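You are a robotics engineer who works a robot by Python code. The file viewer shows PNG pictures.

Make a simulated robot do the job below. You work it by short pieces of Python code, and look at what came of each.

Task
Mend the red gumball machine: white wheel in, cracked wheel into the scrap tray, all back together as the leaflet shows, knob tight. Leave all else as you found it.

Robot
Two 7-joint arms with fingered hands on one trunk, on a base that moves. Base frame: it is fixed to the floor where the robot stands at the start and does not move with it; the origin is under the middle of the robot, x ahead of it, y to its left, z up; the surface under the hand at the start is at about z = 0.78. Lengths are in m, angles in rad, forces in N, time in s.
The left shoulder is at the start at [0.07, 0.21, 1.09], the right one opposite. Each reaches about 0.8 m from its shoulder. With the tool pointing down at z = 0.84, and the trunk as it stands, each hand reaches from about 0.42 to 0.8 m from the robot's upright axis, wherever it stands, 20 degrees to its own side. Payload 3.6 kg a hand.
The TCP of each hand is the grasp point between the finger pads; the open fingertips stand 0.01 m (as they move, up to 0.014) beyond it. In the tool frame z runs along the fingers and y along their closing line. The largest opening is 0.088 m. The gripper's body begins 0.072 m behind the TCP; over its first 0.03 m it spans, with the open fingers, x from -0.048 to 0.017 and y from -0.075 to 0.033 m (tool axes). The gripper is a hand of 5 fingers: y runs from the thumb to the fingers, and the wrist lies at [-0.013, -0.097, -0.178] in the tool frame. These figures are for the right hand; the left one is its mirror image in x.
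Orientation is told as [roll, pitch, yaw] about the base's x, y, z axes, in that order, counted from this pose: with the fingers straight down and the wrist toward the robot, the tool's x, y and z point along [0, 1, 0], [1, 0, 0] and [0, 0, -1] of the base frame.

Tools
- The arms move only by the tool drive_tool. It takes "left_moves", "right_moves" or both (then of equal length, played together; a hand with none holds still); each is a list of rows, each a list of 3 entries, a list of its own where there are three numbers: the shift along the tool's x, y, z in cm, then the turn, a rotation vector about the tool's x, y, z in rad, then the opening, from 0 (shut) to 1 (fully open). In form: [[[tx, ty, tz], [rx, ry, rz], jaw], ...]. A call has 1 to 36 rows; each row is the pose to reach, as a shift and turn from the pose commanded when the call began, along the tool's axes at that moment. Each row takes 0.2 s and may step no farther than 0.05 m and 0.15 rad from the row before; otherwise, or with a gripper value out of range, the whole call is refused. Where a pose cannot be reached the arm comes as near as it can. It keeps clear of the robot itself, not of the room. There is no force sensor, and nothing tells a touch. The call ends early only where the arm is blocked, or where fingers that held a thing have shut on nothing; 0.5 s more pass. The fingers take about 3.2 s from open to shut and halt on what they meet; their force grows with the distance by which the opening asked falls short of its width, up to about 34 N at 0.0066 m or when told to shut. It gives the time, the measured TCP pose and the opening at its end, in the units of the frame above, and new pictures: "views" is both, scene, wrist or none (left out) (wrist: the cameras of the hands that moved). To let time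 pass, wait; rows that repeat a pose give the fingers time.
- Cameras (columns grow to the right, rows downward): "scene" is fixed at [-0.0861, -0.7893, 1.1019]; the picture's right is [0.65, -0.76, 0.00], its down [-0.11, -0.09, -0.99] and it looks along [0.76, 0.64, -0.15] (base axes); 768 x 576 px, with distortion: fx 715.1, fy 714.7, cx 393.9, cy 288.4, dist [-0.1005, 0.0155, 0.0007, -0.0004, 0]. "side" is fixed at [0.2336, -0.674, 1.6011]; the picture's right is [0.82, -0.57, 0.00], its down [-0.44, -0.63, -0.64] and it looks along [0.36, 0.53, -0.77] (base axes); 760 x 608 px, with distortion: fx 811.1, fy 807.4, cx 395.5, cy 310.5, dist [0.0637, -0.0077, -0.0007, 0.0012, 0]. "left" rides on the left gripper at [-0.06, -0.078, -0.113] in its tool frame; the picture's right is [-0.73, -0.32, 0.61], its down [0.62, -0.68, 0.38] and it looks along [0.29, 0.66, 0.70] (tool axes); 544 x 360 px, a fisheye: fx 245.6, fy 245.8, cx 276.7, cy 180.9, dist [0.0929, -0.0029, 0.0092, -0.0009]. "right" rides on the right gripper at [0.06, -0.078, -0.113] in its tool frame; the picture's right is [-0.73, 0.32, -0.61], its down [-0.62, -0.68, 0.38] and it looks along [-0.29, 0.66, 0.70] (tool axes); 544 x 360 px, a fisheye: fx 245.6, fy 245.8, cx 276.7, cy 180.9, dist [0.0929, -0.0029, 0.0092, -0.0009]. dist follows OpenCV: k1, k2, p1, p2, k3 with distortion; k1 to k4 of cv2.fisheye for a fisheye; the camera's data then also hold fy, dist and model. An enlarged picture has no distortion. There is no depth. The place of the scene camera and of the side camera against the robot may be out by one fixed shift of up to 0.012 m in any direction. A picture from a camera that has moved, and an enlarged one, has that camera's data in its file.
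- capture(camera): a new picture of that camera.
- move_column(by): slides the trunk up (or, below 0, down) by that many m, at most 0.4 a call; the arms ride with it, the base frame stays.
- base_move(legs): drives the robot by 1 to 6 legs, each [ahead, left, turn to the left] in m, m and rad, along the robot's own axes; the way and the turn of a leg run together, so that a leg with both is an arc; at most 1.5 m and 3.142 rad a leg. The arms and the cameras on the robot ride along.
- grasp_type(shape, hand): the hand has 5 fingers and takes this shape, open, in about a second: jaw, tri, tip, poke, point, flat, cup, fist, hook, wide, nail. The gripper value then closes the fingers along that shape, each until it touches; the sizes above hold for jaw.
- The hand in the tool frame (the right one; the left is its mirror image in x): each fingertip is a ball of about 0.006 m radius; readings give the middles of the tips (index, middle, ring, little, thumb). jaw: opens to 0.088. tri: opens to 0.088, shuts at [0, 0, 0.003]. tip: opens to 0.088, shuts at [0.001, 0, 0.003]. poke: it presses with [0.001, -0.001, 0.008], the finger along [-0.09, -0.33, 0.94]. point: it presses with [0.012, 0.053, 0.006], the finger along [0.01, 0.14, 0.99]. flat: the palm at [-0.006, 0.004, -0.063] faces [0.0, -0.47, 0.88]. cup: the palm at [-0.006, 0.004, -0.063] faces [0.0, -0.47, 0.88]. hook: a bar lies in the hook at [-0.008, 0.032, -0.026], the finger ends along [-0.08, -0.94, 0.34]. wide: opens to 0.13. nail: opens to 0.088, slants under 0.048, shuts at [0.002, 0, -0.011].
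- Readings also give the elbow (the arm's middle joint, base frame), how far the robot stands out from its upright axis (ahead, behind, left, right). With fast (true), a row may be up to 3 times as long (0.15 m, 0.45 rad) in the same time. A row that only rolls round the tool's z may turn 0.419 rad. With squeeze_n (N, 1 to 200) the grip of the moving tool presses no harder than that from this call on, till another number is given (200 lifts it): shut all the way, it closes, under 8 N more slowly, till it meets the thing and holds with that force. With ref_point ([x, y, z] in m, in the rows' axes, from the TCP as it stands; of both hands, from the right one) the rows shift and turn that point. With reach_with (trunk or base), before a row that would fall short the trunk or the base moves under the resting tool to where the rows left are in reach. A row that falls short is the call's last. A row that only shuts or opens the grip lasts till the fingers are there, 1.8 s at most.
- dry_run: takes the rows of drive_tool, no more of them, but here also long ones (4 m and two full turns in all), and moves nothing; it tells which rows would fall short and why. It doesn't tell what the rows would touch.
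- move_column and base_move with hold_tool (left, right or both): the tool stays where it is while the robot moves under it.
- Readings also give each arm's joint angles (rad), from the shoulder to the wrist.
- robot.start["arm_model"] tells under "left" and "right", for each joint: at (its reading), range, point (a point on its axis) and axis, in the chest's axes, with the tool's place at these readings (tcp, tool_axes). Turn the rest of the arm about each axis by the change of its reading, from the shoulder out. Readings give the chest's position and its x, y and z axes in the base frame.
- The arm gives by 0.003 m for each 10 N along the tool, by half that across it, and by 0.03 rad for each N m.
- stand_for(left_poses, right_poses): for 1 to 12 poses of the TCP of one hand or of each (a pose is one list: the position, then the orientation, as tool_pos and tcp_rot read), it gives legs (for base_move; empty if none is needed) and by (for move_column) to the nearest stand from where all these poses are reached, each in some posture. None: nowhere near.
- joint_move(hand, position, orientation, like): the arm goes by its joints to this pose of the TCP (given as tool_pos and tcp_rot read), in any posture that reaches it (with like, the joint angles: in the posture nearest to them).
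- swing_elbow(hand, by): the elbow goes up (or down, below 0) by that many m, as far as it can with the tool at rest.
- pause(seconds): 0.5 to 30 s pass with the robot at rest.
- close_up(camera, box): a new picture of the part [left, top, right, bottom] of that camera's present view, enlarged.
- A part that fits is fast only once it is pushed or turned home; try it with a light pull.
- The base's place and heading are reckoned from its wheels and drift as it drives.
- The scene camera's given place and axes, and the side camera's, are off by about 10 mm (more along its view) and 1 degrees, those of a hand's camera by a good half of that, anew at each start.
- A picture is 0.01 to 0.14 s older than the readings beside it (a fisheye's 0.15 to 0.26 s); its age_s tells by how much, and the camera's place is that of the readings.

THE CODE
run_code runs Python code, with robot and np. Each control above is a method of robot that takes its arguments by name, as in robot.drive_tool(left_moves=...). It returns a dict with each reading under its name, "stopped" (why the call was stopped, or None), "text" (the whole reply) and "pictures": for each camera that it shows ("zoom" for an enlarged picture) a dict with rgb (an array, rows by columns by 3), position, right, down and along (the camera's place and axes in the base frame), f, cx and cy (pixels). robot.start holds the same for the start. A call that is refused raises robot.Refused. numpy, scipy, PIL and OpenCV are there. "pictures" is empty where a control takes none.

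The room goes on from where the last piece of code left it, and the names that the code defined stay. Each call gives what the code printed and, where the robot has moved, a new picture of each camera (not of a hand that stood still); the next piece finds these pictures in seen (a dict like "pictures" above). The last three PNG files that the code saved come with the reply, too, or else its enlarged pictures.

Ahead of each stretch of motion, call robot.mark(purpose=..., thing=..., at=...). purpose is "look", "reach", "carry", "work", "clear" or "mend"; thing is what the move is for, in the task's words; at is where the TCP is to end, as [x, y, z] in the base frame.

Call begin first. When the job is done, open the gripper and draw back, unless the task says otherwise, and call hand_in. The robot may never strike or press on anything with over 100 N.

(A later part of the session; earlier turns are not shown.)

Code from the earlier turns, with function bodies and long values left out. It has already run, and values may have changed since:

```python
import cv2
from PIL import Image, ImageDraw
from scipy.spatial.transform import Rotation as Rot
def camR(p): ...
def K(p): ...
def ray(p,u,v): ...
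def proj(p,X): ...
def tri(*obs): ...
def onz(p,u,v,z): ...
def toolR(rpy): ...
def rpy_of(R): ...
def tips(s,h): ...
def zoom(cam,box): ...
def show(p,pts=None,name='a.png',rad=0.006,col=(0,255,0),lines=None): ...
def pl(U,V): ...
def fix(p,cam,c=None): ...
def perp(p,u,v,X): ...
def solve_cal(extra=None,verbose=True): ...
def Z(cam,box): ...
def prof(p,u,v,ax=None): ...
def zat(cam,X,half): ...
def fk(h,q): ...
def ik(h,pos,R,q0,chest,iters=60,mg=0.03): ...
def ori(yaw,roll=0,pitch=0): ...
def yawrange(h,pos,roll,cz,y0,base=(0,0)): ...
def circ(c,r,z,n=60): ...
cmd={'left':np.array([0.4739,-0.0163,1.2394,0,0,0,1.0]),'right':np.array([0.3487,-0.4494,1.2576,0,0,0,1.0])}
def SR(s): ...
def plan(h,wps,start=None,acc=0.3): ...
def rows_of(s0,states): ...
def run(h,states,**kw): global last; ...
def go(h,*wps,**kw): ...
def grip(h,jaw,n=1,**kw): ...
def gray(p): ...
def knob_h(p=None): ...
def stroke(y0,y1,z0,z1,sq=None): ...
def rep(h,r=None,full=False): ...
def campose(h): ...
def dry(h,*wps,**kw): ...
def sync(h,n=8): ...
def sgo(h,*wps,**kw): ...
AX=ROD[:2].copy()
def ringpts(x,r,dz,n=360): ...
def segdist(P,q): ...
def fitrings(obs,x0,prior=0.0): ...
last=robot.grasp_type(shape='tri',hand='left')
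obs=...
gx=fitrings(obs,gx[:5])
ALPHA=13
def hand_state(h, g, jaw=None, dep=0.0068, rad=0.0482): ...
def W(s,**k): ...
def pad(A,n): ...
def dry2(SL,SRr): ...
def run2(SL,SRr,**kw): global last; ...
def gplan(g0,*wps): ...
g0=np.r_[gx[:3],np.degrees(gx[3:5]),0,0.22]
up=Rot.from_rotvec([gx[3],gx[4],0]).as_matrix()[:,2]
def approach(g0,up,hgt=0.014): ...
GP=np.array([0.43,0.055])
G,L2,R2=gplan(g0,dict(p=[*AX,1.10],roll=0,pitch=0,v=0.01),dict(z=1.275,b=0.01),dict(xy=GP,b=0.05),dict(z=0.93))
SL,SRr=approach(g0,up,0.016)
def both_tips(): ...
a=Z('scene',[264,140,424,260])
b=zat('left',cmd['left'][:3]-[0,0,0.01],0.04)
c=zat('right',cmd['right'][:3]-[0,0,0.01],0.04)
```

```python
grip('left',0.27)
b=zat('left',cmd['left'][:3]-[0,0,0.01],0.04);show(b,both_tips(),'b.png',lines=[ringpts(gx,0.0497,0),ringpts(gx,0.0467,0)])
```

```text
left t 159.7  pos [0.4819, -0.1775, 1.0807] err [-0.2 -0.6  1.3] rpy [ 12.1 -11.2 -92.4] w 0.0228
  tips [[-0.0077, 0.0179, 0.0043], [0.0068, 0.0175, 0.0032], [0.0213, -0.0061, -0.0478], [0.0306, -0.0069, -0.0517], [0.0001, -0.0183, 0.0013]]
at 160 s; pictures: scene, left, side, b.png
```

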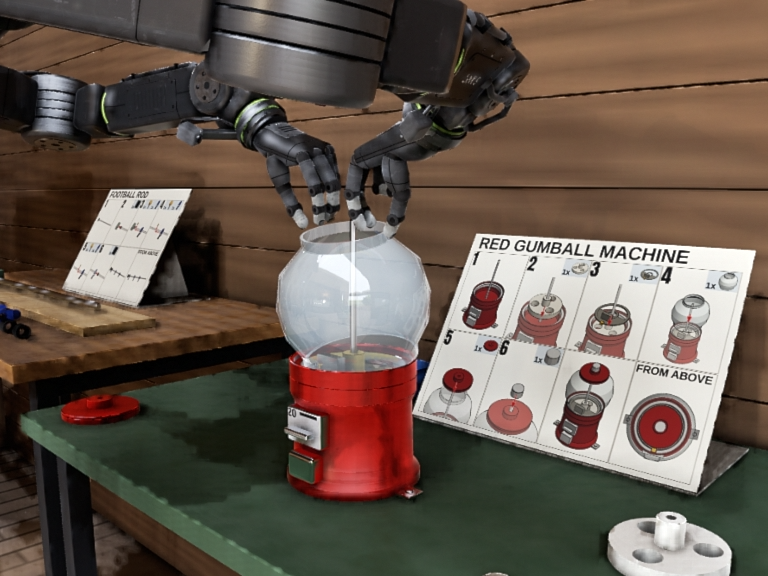

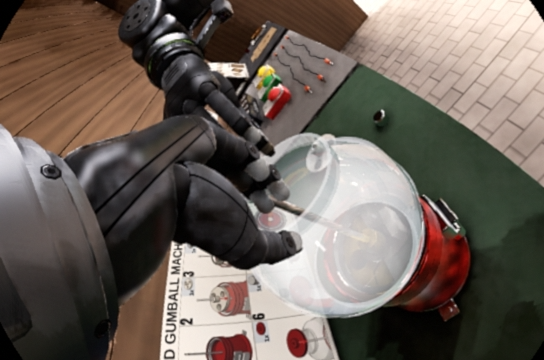

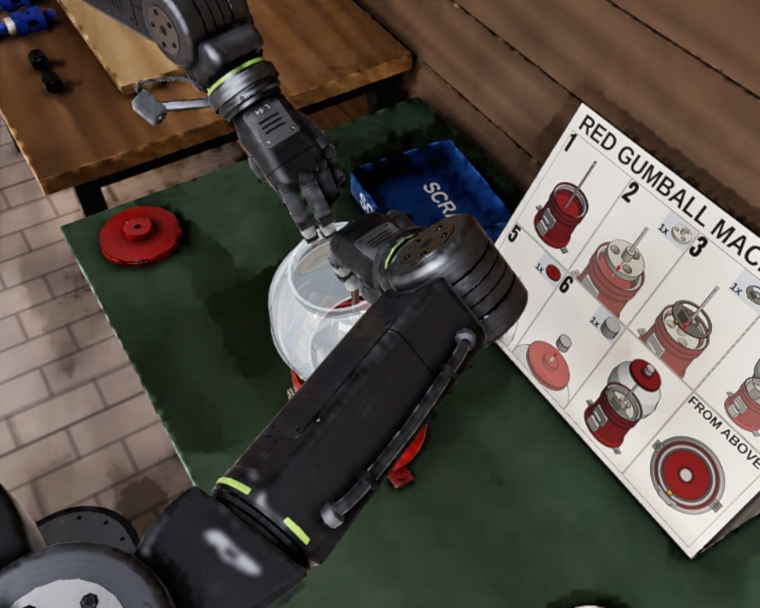

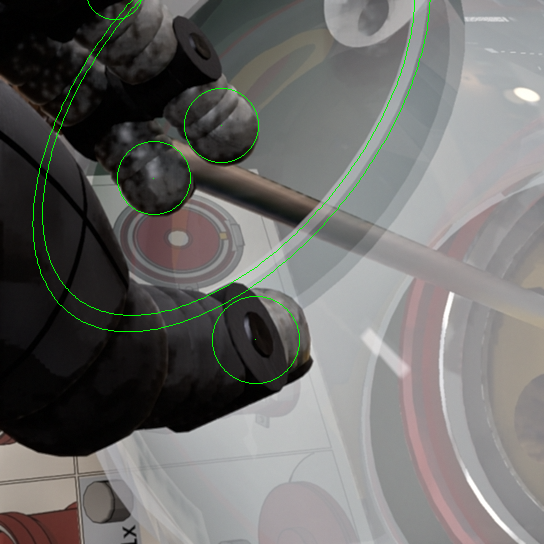

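```python
gB=g0.copy();gB[:3]+=0.016*up
G,L2,R2=gplan(gB,dict(p=g0[:3],v=0.007));L2[:,6]=0.27
run2(L2,R2)
def inglobe(X,x): 
    Y=(X-x[:3])@Rot.from_rotvec([x[3],x[4],0]).as_matrix();return np.c_[Y[:,0],np.hypot(Y[:,0],Y[:,1]),Y[:,2]]
print(inglobe(both_tips(),gx))
gcur=g0.copy();gcur[6]=0
run2(hand_state('left',gcur)[None],hand_state('right',gcur)[None],squeeze_n=200)
print(inglobe(both_tips(),gx))
a=Z('scene',[264,160,424,280]);b=zat('left',cmd['left'][:3]-[0,0,0.005],0.04);c=zat('right',cmd['right'][:3]-[0,0,0.005],0.04)
pinch0=(a,b,c)
for p,n in((a,'a'),(b,'b'),(c,'c')): show(p,None,n+'.png',lines=[ringpts(gx,0.0497,0)])
```

```text
6 rows: every row is in reach
left t 161.3  pos [0.4846, -0.1765, 1.0649] err [-0.8 -0.   1.1] rpy [ 12.1 -11.2 -92.4] w 0.0225 q [1.337, 0.169, -1.468, 1.536, 1.375, -0.757, -0.33] elbow [0.3699, 0.234, 1.2077] chest [0.0035, -0.0018, 1.2789]
   tips [[-0.0077, 0.0179, 0.0043], [0.0068, 0.0175, 0.0032], [-0.0005, -0.019, 0.0016]]
right t 161.3  pos [0.4889, -0.2745, 1.0616] err [ 3.  -0.3  0.3] rpy [-12.1 -14.   92.8] w 0.0193 q [0.815, 1.176, -0.808, 1.649, 2.131, -1.208, -1.443] elbow [0.1839, -0.4862, 1.1971] chest [0.0035, -0.0018, 1.2789]
   tips [[0.0081, 0.0159, 0.0037], [-0.0075, 0.0157, 0.0029], [0.0003, -0.0172, 0.0031]]
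[[-0.0083  0.0316 -0.0028]
 [ 0.0062  0.0318 -0.0018]
 [-0.0012  0.0671 -0.0084]
 [-0.005   0.0332 -0.0042]
 [ 0.0106  0.0349 -0.0036]
 [ 0.0028  0.0653 -0.011 ]]
1 rows: every row is in reach
left t 163.4  pos [0.4846, -0.1764, 1.0644] err [-0.8  0.1  0.6] rpy [ 12.1 -11.2 -92.2] w 0.0003 q [1.335, 0.169, -1.468, 1.538, 1.375, -0.757, -0.33] elbow [0.3704, 0.2322, 1.2099] chest [0.0036, -0.0018, 1.2789]
   tips [[-0.0078, 0.0082, 0.0043], [0.0066, 0.0085, 0.0037], [-0.0004, -0.0037, 0.0025]]
right t 163.4  pos [0.489, -0.2743, 1.0614] err [ 3.1 -0.1  0.1] rpy [-12.3 -14.   92.8] w 0.0 q [0.815, 1.176, -0.808, 1.649, 2.129, -1.206, -1.442] elbow [0.1839, -0.4862, 1.1971] chest [0.0036, -0.0018, 1.2789]
   tips [[0.0076, 0.0046, 0.0042], [-0.0064, 0.0069, 0.0028], [0.0003, -0.0062, 0.0022]]
[[-0.0085  0.0409 -0.0055]
 [ 0.0059  0.0403 -0.0048]
 [-0.0012  0.052  -0.0064]
 [-0.0044  0.0438 -0.0075]
 [ 0.0096  0.0427 -0.0056]
 [ 0.0029  0.0546 -0.0079]]
at 163 s; pictures: scene, right, left, side, a.png, b.png, c.png
```

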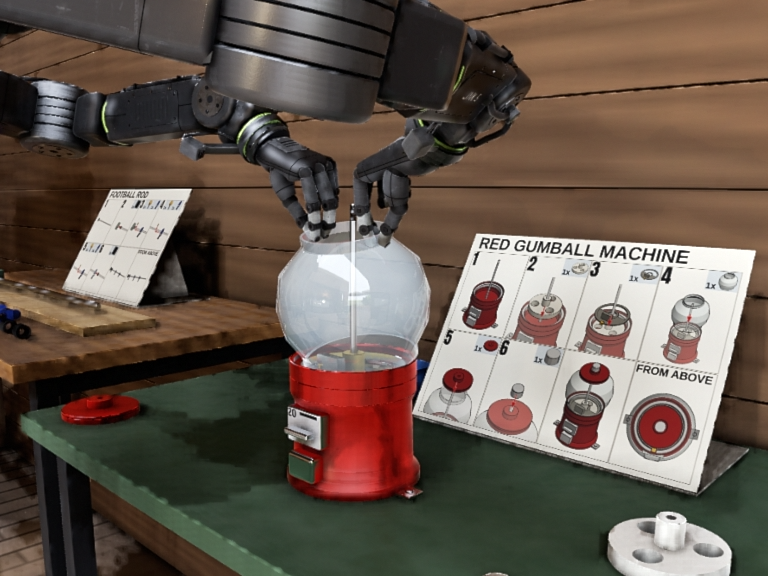

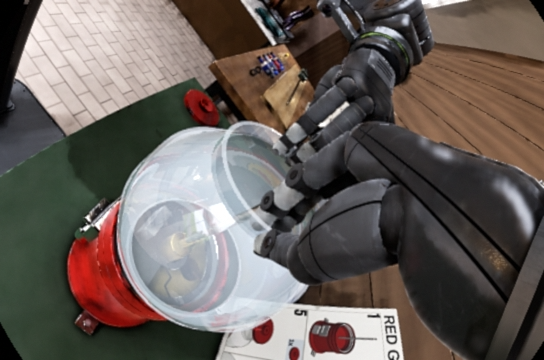

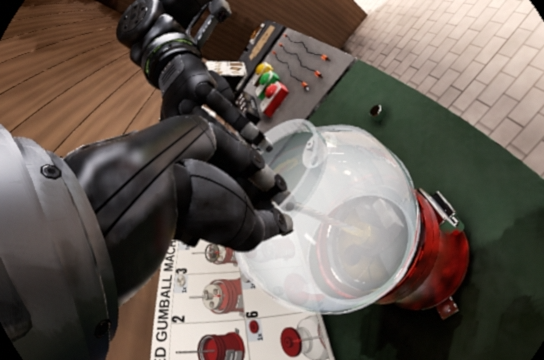

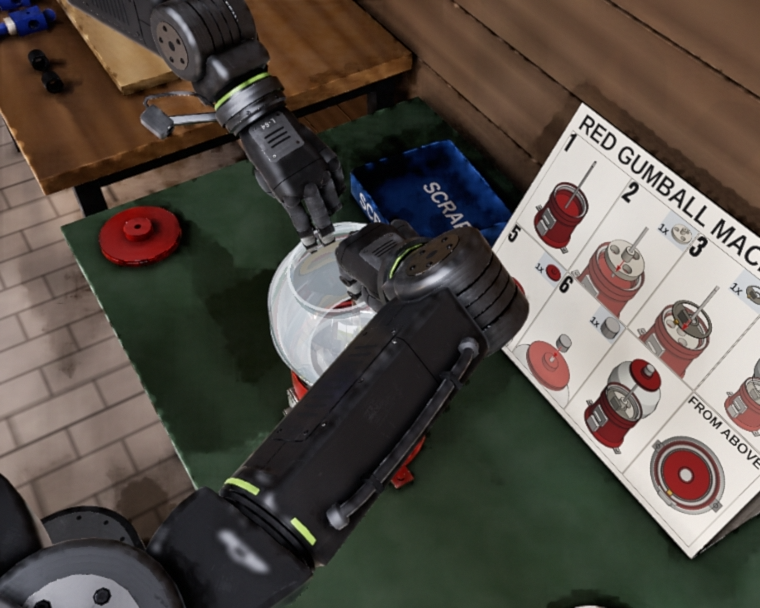

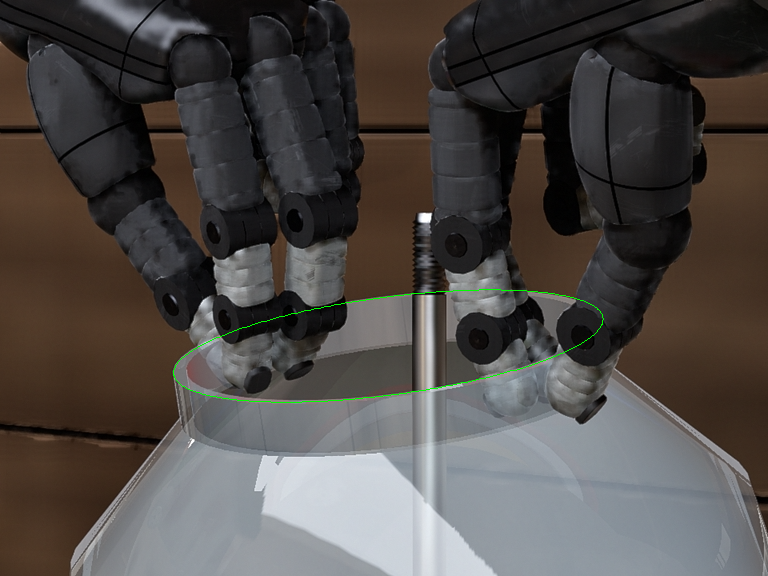

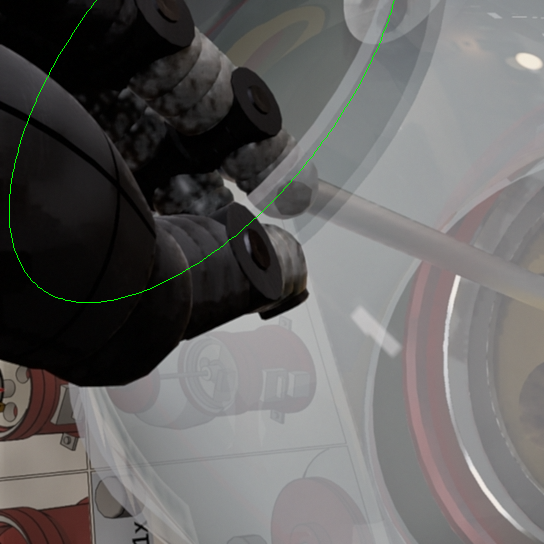

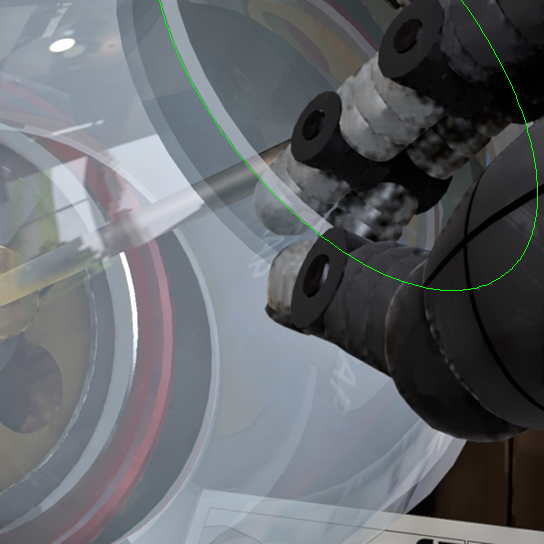

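```python
robot.mark(purpose='carry',thing='globe',at=[GP[0],GP[1]+0.049,0.925])
G,L2,R2=gplan(gcur,dict(d=[0.001,0,0.004],v=0.004,b=0.002),dict(p=[*AX,1.077],roll=0,pitch=0,v=0.005,w=0.04))
run2(L2,R2);gcur=G[-1]
gl=np.r_[gcur[:3],0,0]
print(inglobe(both_tips(),gl))
a=Z('scene',[230,180,470,390]);b=zat('left',cmd['left'][:3]-[0,0,0.005],0.04);c=zat('right',cmd['right'][:3]-[0,0,0.005],0.04)
for p,n in((a,'a'),(b,'b'),(c,'c')): show(p,None,n+'.png',lines=[ringpts(gl,0.0497,0),ringpts(gl,0.0655,-0.15)])
```

```text
10 rows: every row is in reach
left t 165.9  pos [0.5009, -0.1745, 1.0735] err [-0.2 -0.6  0.4] rpy [  0.1 -12.9 -90.1] w 0.0003 q [1.307, 0.117, -1.361, 1.326, 1.669, -0.881, -0.534] elbow [0.369, 0.2173, 1.2054] chest [0.0041, -0.0021, 1.2791]
   tips [[-0.0073, 0.0067, 0.0032], [0.0066, 0.0077, 0.0022], [0.0003, -0.004, 0.0011]]
right t 165.9  pos [0.5029, -0.2718, 1.0725] err [ 1.8 -0.2 -0.6] rpy [  0.1 -13.   90. ] w 0.0 q [1.115, 1.079, -1.086, 1.454, 2.19, -1.363, -1.325] elbow [0.2259, -0.4664, 1.2154] chest [0.0041, -0.0021, 1.2791]
   tips [[0.008, 0.0046, 0.0045], [-0.0079, 0.0073, 0.003], [0.0002, -0.005, 0.0014]]
[[-0.0075  0.0417 -0.0051]
 [ 0.0064  0.0407 -0.0039]
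 [ 0.0001  0.0519 -0.0055]
 [-0.0062  0.044  -0.0078]
 [ 0.0097  0.0424 -0.0058]
 [ 0.0016  0.0537 -0.007 ]]
at 166 s; pictures: scene, right, left, side, a.png, b.png, c.png
```

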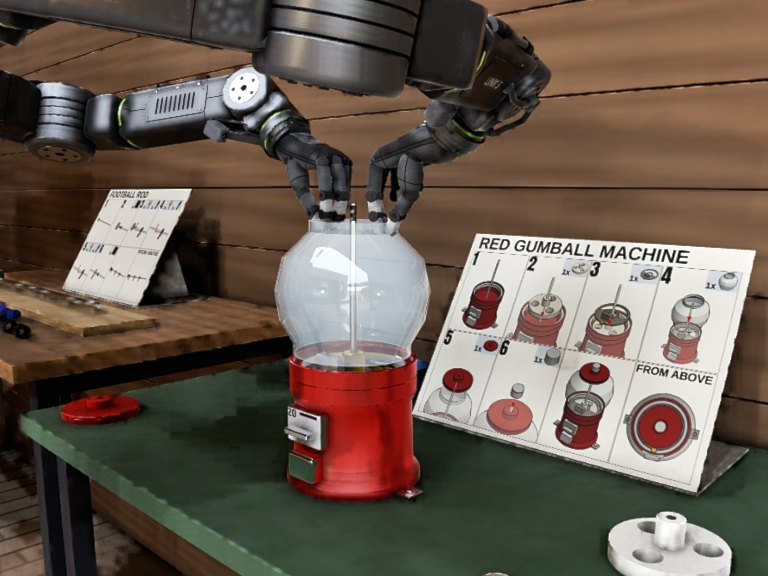

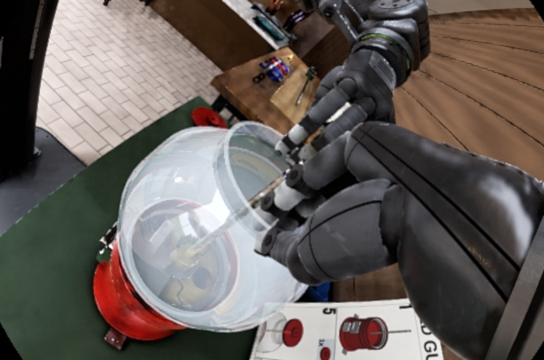

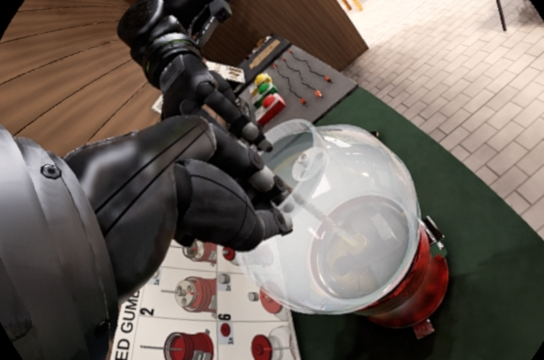

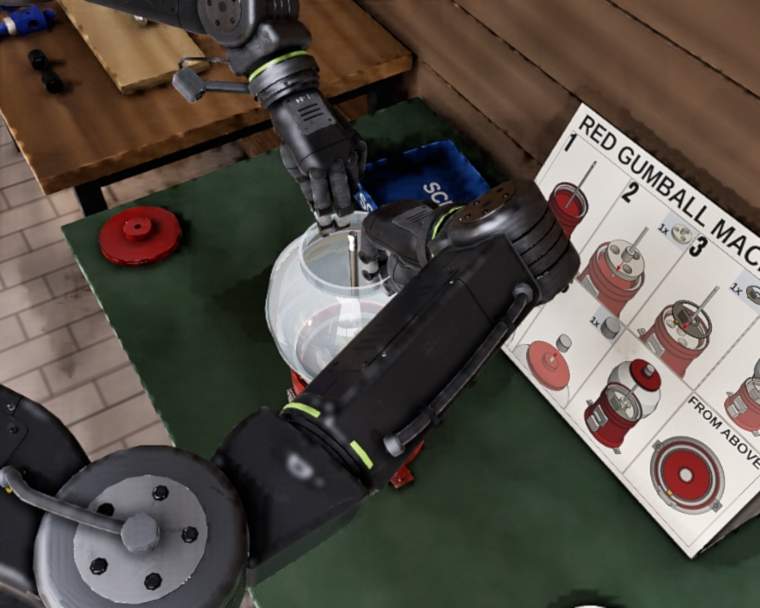

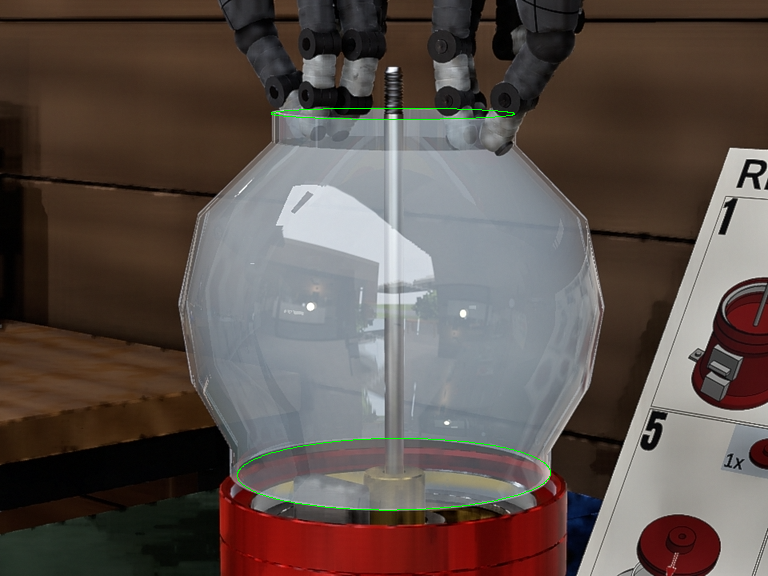

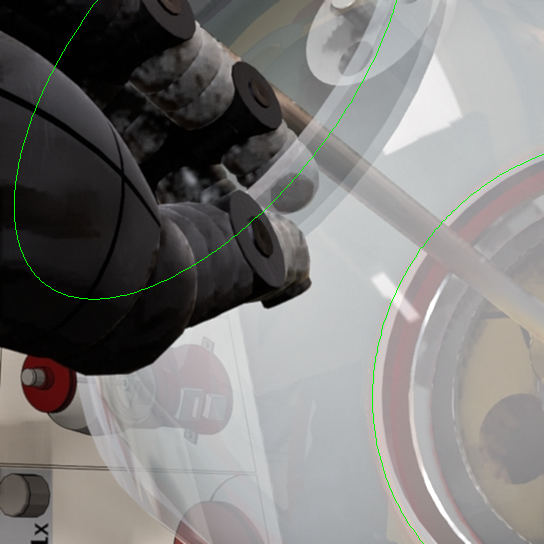

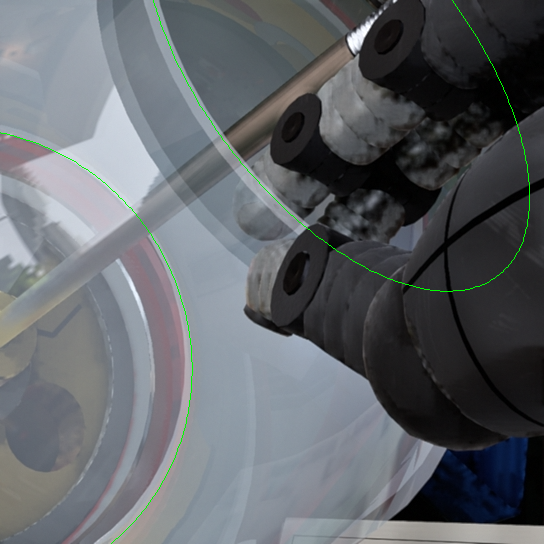

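```python
NB=[288,190,416,286]
a1=Z('scene',NB)
last=robot.pause(seconds=1.5)
a2=Z('scene',NB)
g1=gray(a1);g2=gray(a2)
for (y0,y1,x0,x1) in [(300,460,150,340),(240,330,40,160),(240,340,640,760)]:
    print(cv2.phaseCorrelate(g1[y0:y1,x0:x1],g2[y0:y1,x0:x1],cv2.createHanningWindow((x1-x0,y1-y0),cv2.CV_64F)))
Image.fromarray(np.clip(128+3*(g2-g1),0,255).astype(np.uint8)).save('a.png');show(a2,None,'b.png',lines=[ringpts(gl,0.0497,0)])
GP=np.array([0.425,0.05])
G,L2,R2=gplan(gcur,dict(z=1.285,v=0.025,b=0.02),dict(xy=[0.45,-0.04],v=0.028,b=0.03),dict(p=[*GP,1.22],v=0.028,b=0.05),dict(z=0.955,v=0.028,b=0.003),dict(z=0.9295,v=0.007))
dry2(L2,R2)
```

```text
((-0.0221148174327368, -0.21479072284070355), 1.0322143014858831)
((-0.4997043752480792, -0.20903172607874865), 0.7477079753283992)
((-0.3361832012644612, -0.6930782743759636), 0.8024698627464742)
35 rows: every row is in reach
at 167 s; pictures: scene, side, a.png, b.png
```

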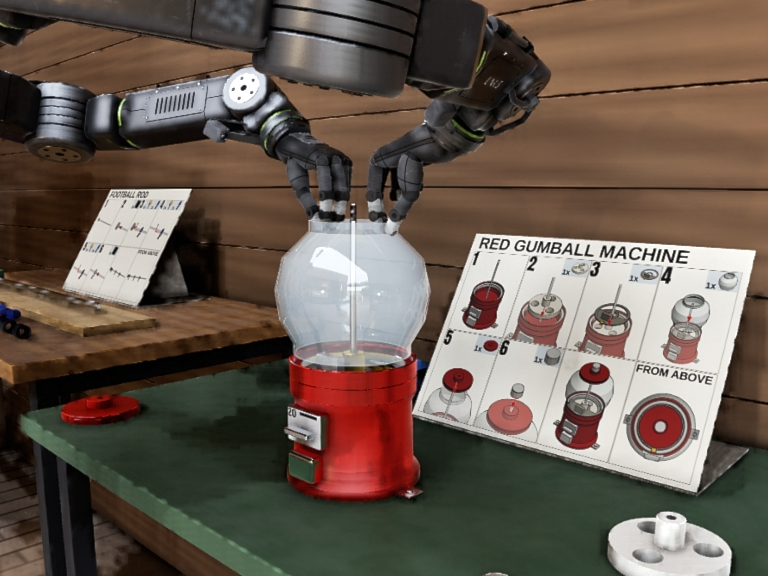

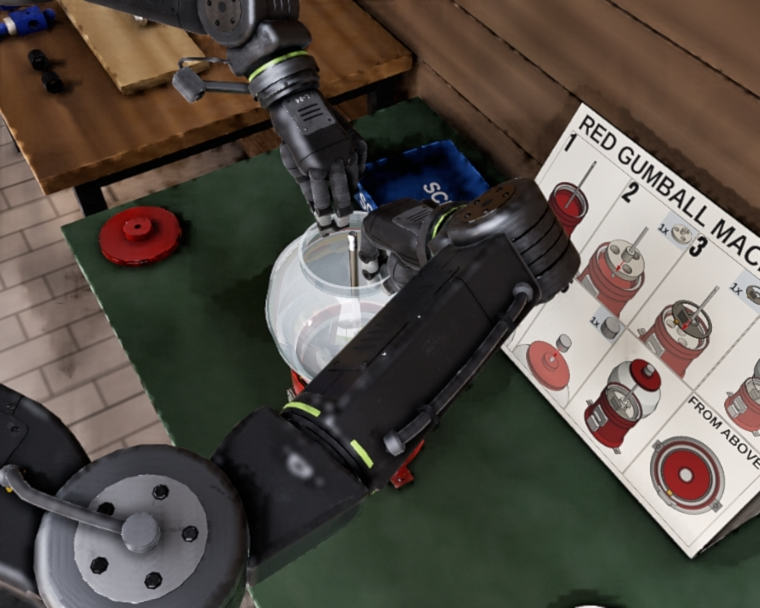

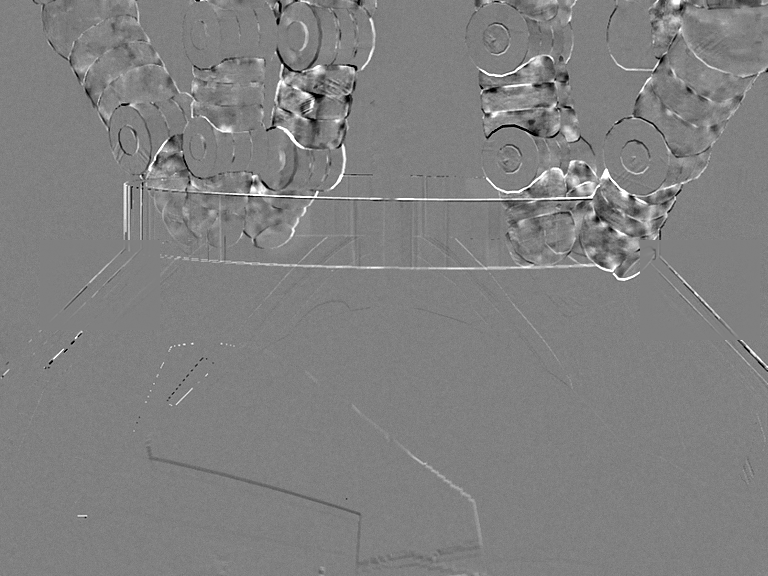

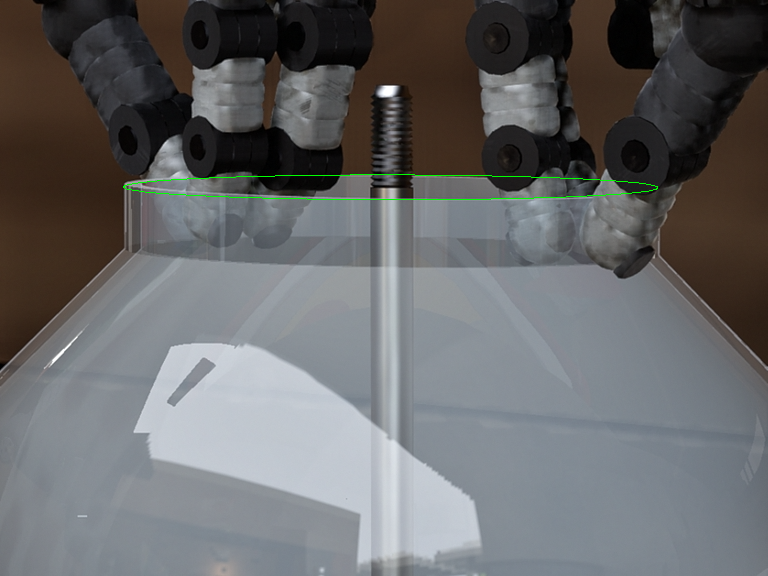

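```python
G,L2,R2=gplan(gcur,dict(z=1.27,v=0.018))
run2(L2,R2);gcur=G[-1];gl=np.r_[gcur[:3],0,0]
a=Z('scene',[230,20,470,230]);b=zat('left',cmd['left'][:3]-[0,0,0.005],0.04);c=zat('right',cmd['right'][:3]-[0,0,0.005],0.04)
for p,n in((a,'a'),(b,'b'),(c,'c')): show(p,None,n+'.png',lines=[ringpts(gl,0.0497,0),ringpts(gl,0.0655,-0.15)])
```

```text
15 rows: every row is in reach
left t 170.9  pos [0.5024, -0.1738, 1.2672] err [1.3 0.1 1.1] rpy [  0.1 -12.9 -90.2] w 0.0004 q [1.655, 0.052, -1.204, 1.21, 1.857, -1.141, -0.422] elbow [0.3768, 0.1998, 1.3163] chest [0.0051, -0.0026, 1.2793]
   tips [[-0.0073, 0.0067, 0.0032], [0.0066, 0.0077, 0.0022], [0.0007, -0.0042, 0.0014]]
right t 170.9  pos [0.5043, -0.271, 1.2661] err [ 3.2  0.6 -0. ] rpy [  0.1 -13.1  90. ] w 0.0 q [2.311, 0.969, -2.255, 1.354, 2.812, -1.407, -1.37] elbow [0.2264, -0.4508, 1.3961] chest [0.0051, -0.0026, 1.2793]
   tips [[0.0079, 0.0052, 0.0039], [-0.007, 0.0059, 0.0037], [-0.0006, -0.0064, 0.0016]]
at 171 s; pictures: scene, right, left, side, a.png, b.png, c.png
```

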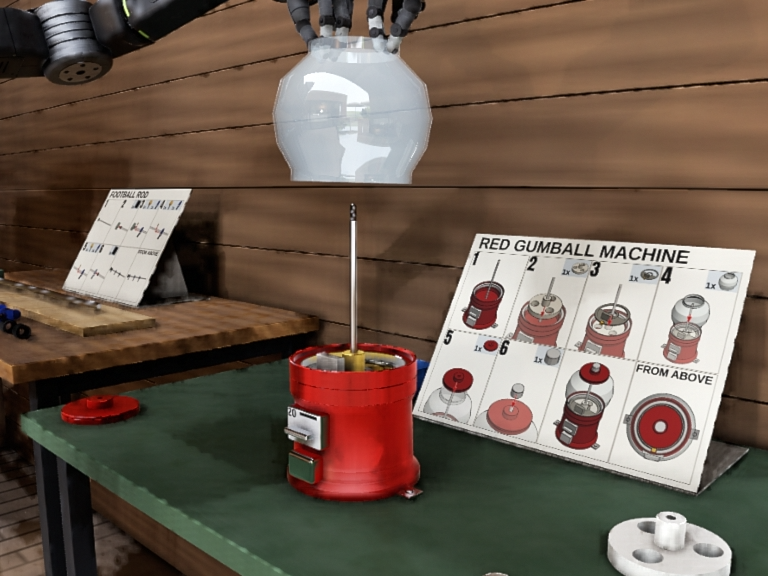

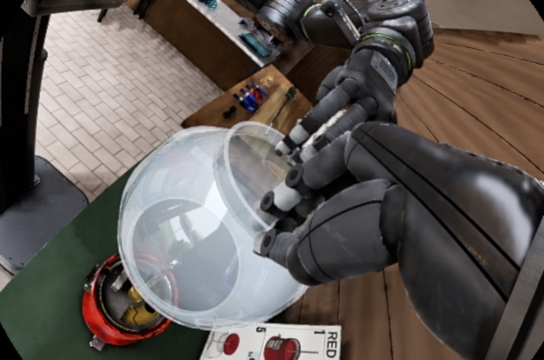

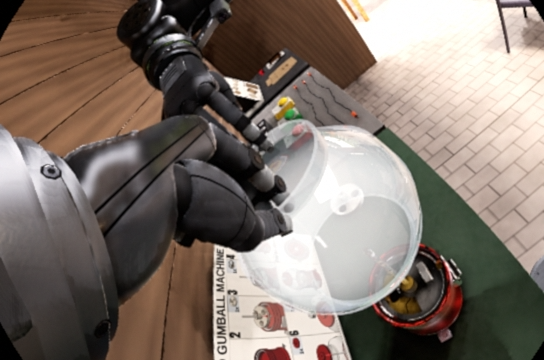

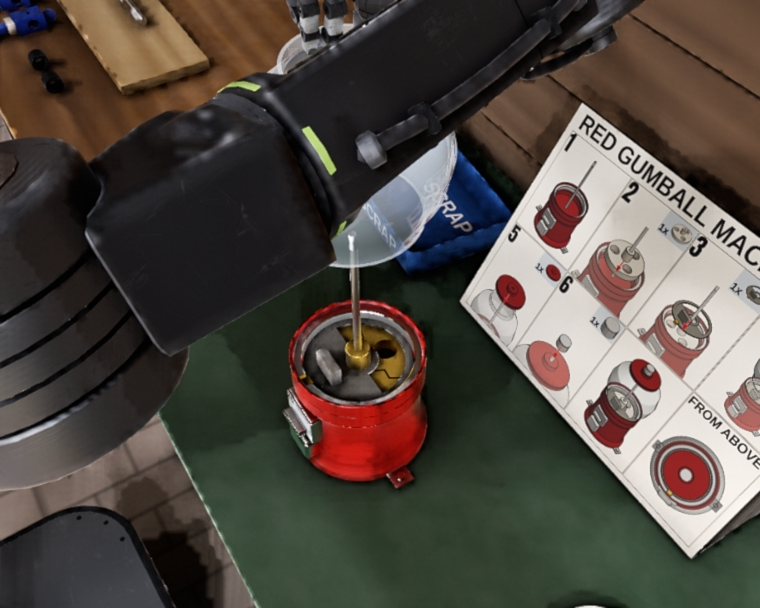

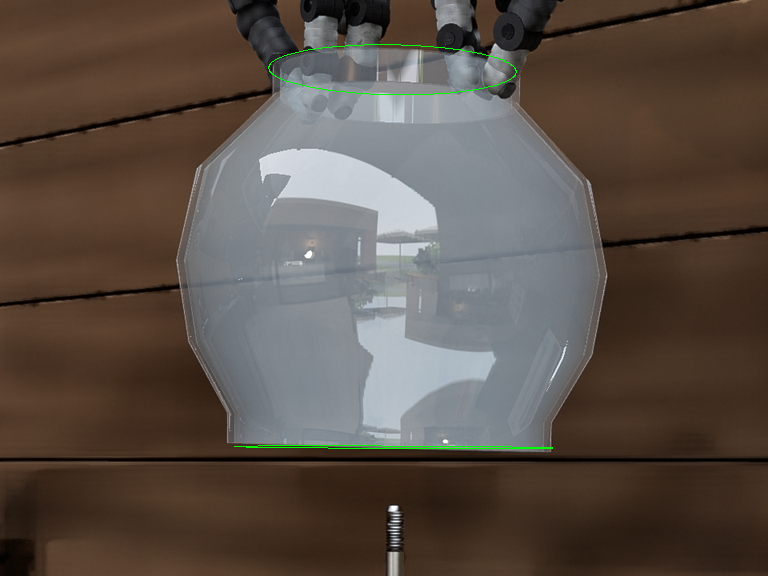

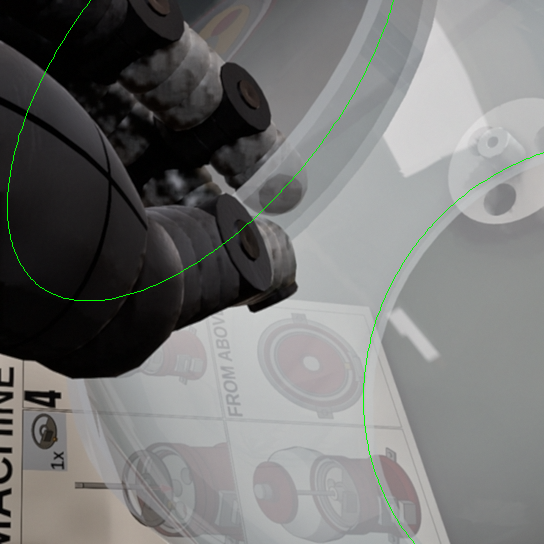

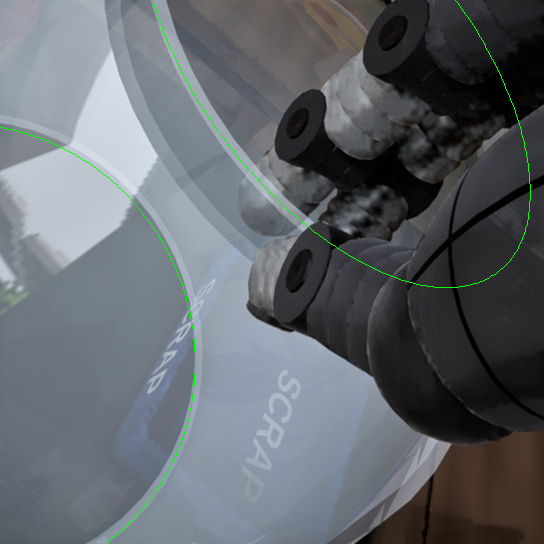

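```python
ref_open_side=Z('side',[280,290,440,418]);ref_open_scene=Z('scene',[272,300,432,420])
GP=np.array([0.425,0.04])
G,L2,R2=gplan(gcur,dict(xy=[0.455,-0.06],yaw=-10,v=0.022,b=0.03),dict(p=[*GP,1.21],v=0.024,b=0.05),dict(z=0.955,v=0.026,b=0.006),dict(z=0.9292,v=0.007))
run2(L2,R2);gcur=G[-1];gl=np.r_[gcur[:3],0,0]
a=zat('scene',[*GP,0.86],0.1);b=zat('left',cmd['left'][:3]-[0,0,0.005],0.04);c=zat('right',cmd['right'][:3]-[0,0,0.005],0.04)
for p,n in((a,'a'),(b,'b'),(c,'c')): show(p,None,n+'.png',lines=[ringpts(gl,0.0497,0),ringpts(gl,0.0665,-0.15)])
```

```text
29 rows: every row is in reach
left t 177.0  pos [0.4343, 0.0887, 0.9261] err [0.8 0.6 0.8] rpy [   0.2  -13.1 -100.2] w 0.0003 q [0.918, 0.813, -1.319, 1.674, 1.943, -0.939, -1.26] elbow [0.2562, 0.414, 1.1444] chest [0.0036, 0.0006, 1.2805]
   tips [[-0.0073, 0.0067, 0.0032], [0.0066, 0.0077, 0.0022], [0.0002, -0.0046, 0.0023]]
right t 177.0  pos [0.4184, -0.0073, 0.9253] err [ 1.9  0.8 -0. ] rpy [  0.1 -12.5  80.2] w 0.0 q [1.649, 0.522, -2.372, 1.895, 1.911, 0.044, -0.532] elbow [0.3463, -0.3453, 1.2825] chest [0.0036, 0.0006, 1.2805]
   tips [[0.0075, 0.0053, 0.0041], [-0.0076, 0.0063, 0.0029], [-0.0001, -0.0055, 0.0007]]
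at 177 s; pictures: scene, right, left, side, a.png, b.png, c.png
```

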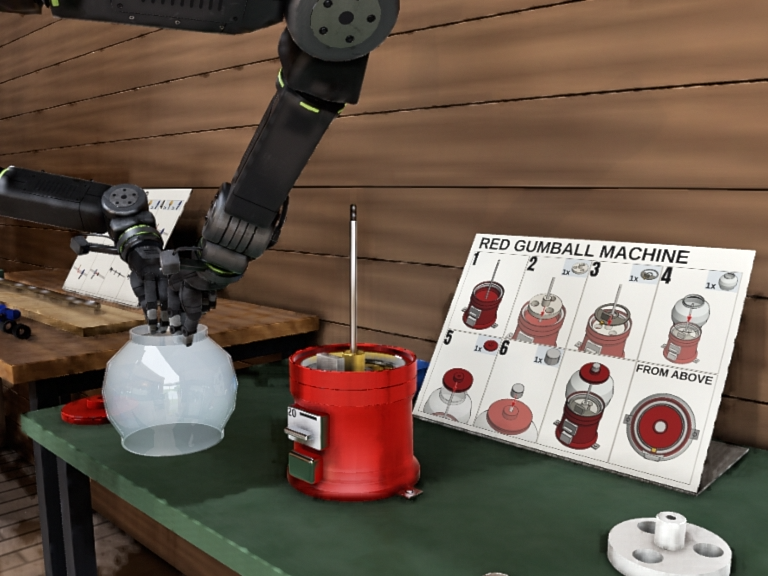

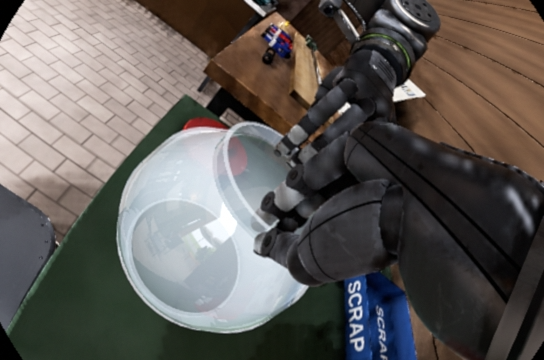

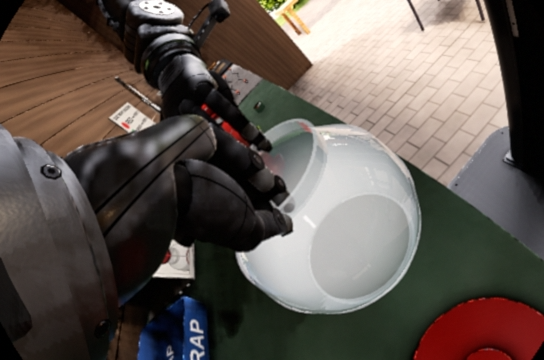

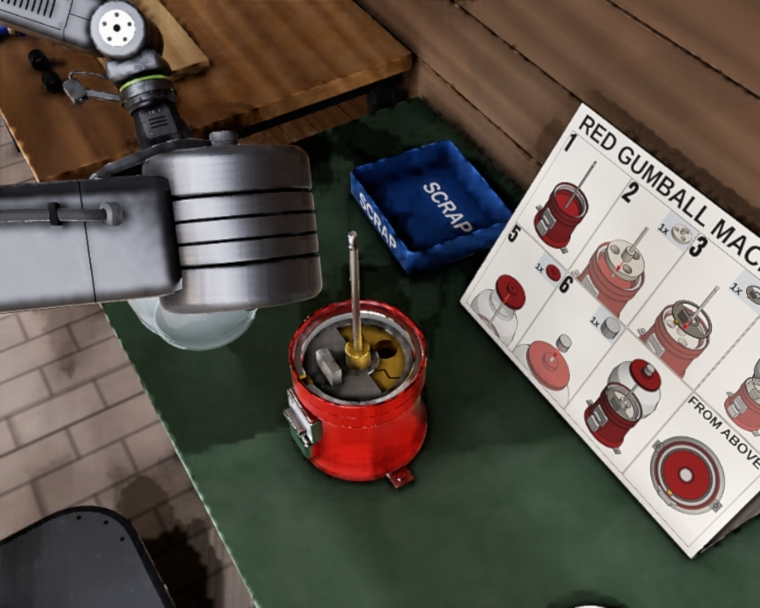

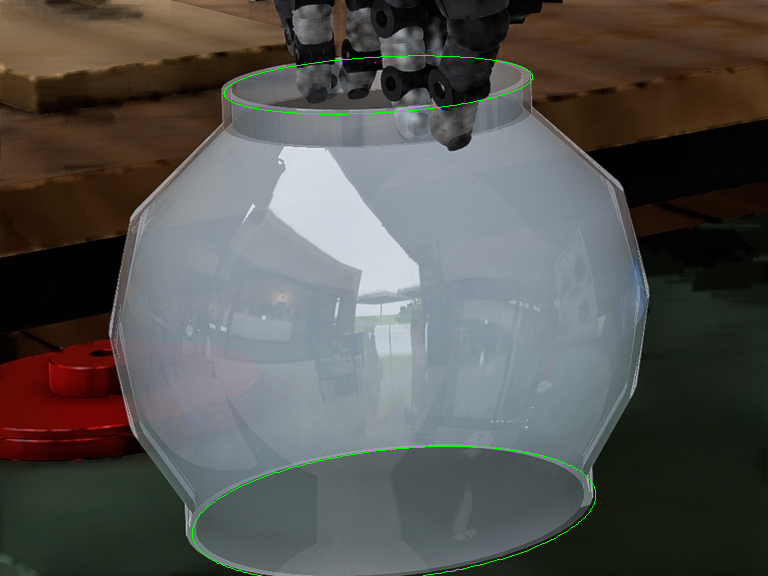

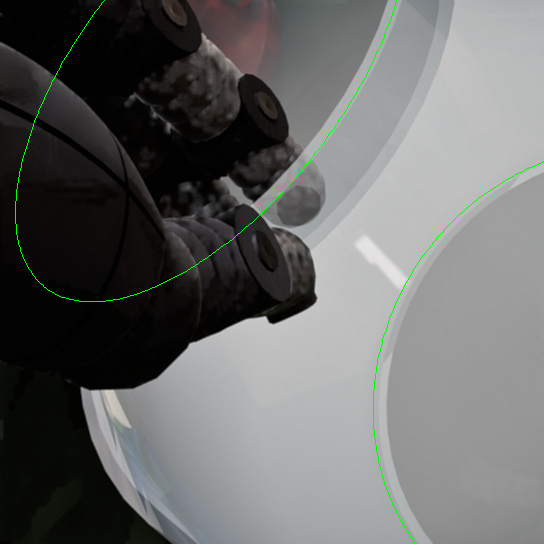

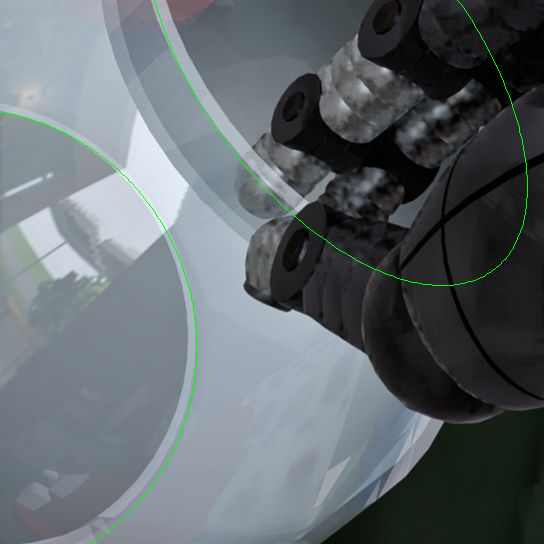

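```python
globe_park=gcur.copy()
robot.mark(purpose='clear',thing='globe',at=[0.434,0.088,0.99])
gcur[6]=0.25
run2(hand_state('left',gcur)[None],hand_state('right',gcur)[None])
G,L2,R2=gplan(gcur,dict(z=0.995,v=0.022))
run2(L2,R2)
o1=Z('side',[290,300,425,415]);o2=Z('scene',[288,310,416,406]);a=zat('scene',[*GP,0.855],0.1)
show(o1,None,'a.png');show(o2,None,'b.png');show(a,None,'c.png',lines=[ringpts(gl,0.0497,0),ringpts(gl,0.0665,-0.15)])
```

```text
1 rows: every row is in reach
left t 179.4  pos [0.4329, 0.0869, 0.9246] err [-0.6 -1.2 -0.7] rpy [   0.1  -13.  -100. ] w 0.0229 q [0.918, 0.812, -1.321, 1.674, 1.939, -0.935, -1.257] elbow [0.2561, 0.4144, 1.1455] chest [0.0039, 0.0002, 1.2804]
   tips [[-0.007, 0.0183, 0.0031], [0.0068, 0.017, 0.0025], [0.0007, -0.0178, 0.0026]]
right t 179.4  pos [0.4194, -0.0072, 0.9249] err [ 2.9  0.9 -0.4] rpy [  0.2 -12.5  80. ] w 0.0221 q [1.649, 0.525, -2.372, 1.895, 1.911, 0.042, -0.532] elbow [0.3475, -0.3479, 1.2804] chest [0.0039, 0.0002, 1.2804]
   tips [[0.0067, 0.0166, 0.004], [-0.0078, 0.017, 0.0045], [0.0, -0.0184, 0.0022]]
7 rows: every row is in reach
left t 181.2  pos [0.4334, 0.0882, 0.9914] err [-0.1  0.1  0.3] rpy [   0.2  -13.  -100. ] w 0.0229 q [1.03, 0.873, -1.292, 1.799, 1.963, -0.993, -1.115] elbow [0.2615, 0.4261, 1.1711] chest [0.0038, 0.0002, 1.2803]
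   tips [[-0.007, 0.0183, 0.0031], [0.0068, 0.017, 0.0025], [0.0007, -0.0178, 0.0026]]
right t 181.2  pos [0.4176, -0.0089, 0.991] err [ 1.1 -0.8 -0.1] rpy [  0.1 -12.4  80. ] w 0.0221 q [1.852, 0.552, -2.389, 2.021, 1.957, -0.005, -0.454] elbow [0.3377, -0.3536, 1.3339] chest [0.0038, 0.0002, 1.2803]
   tips [[0.0067, 0.0166, 0.004], [-0.0078, 0.017, 0.0045], [0.0, -0.0184, 0.0022]]
at 181 s; pictures: scene, right, left, side, a.png, b.png, c.png
```

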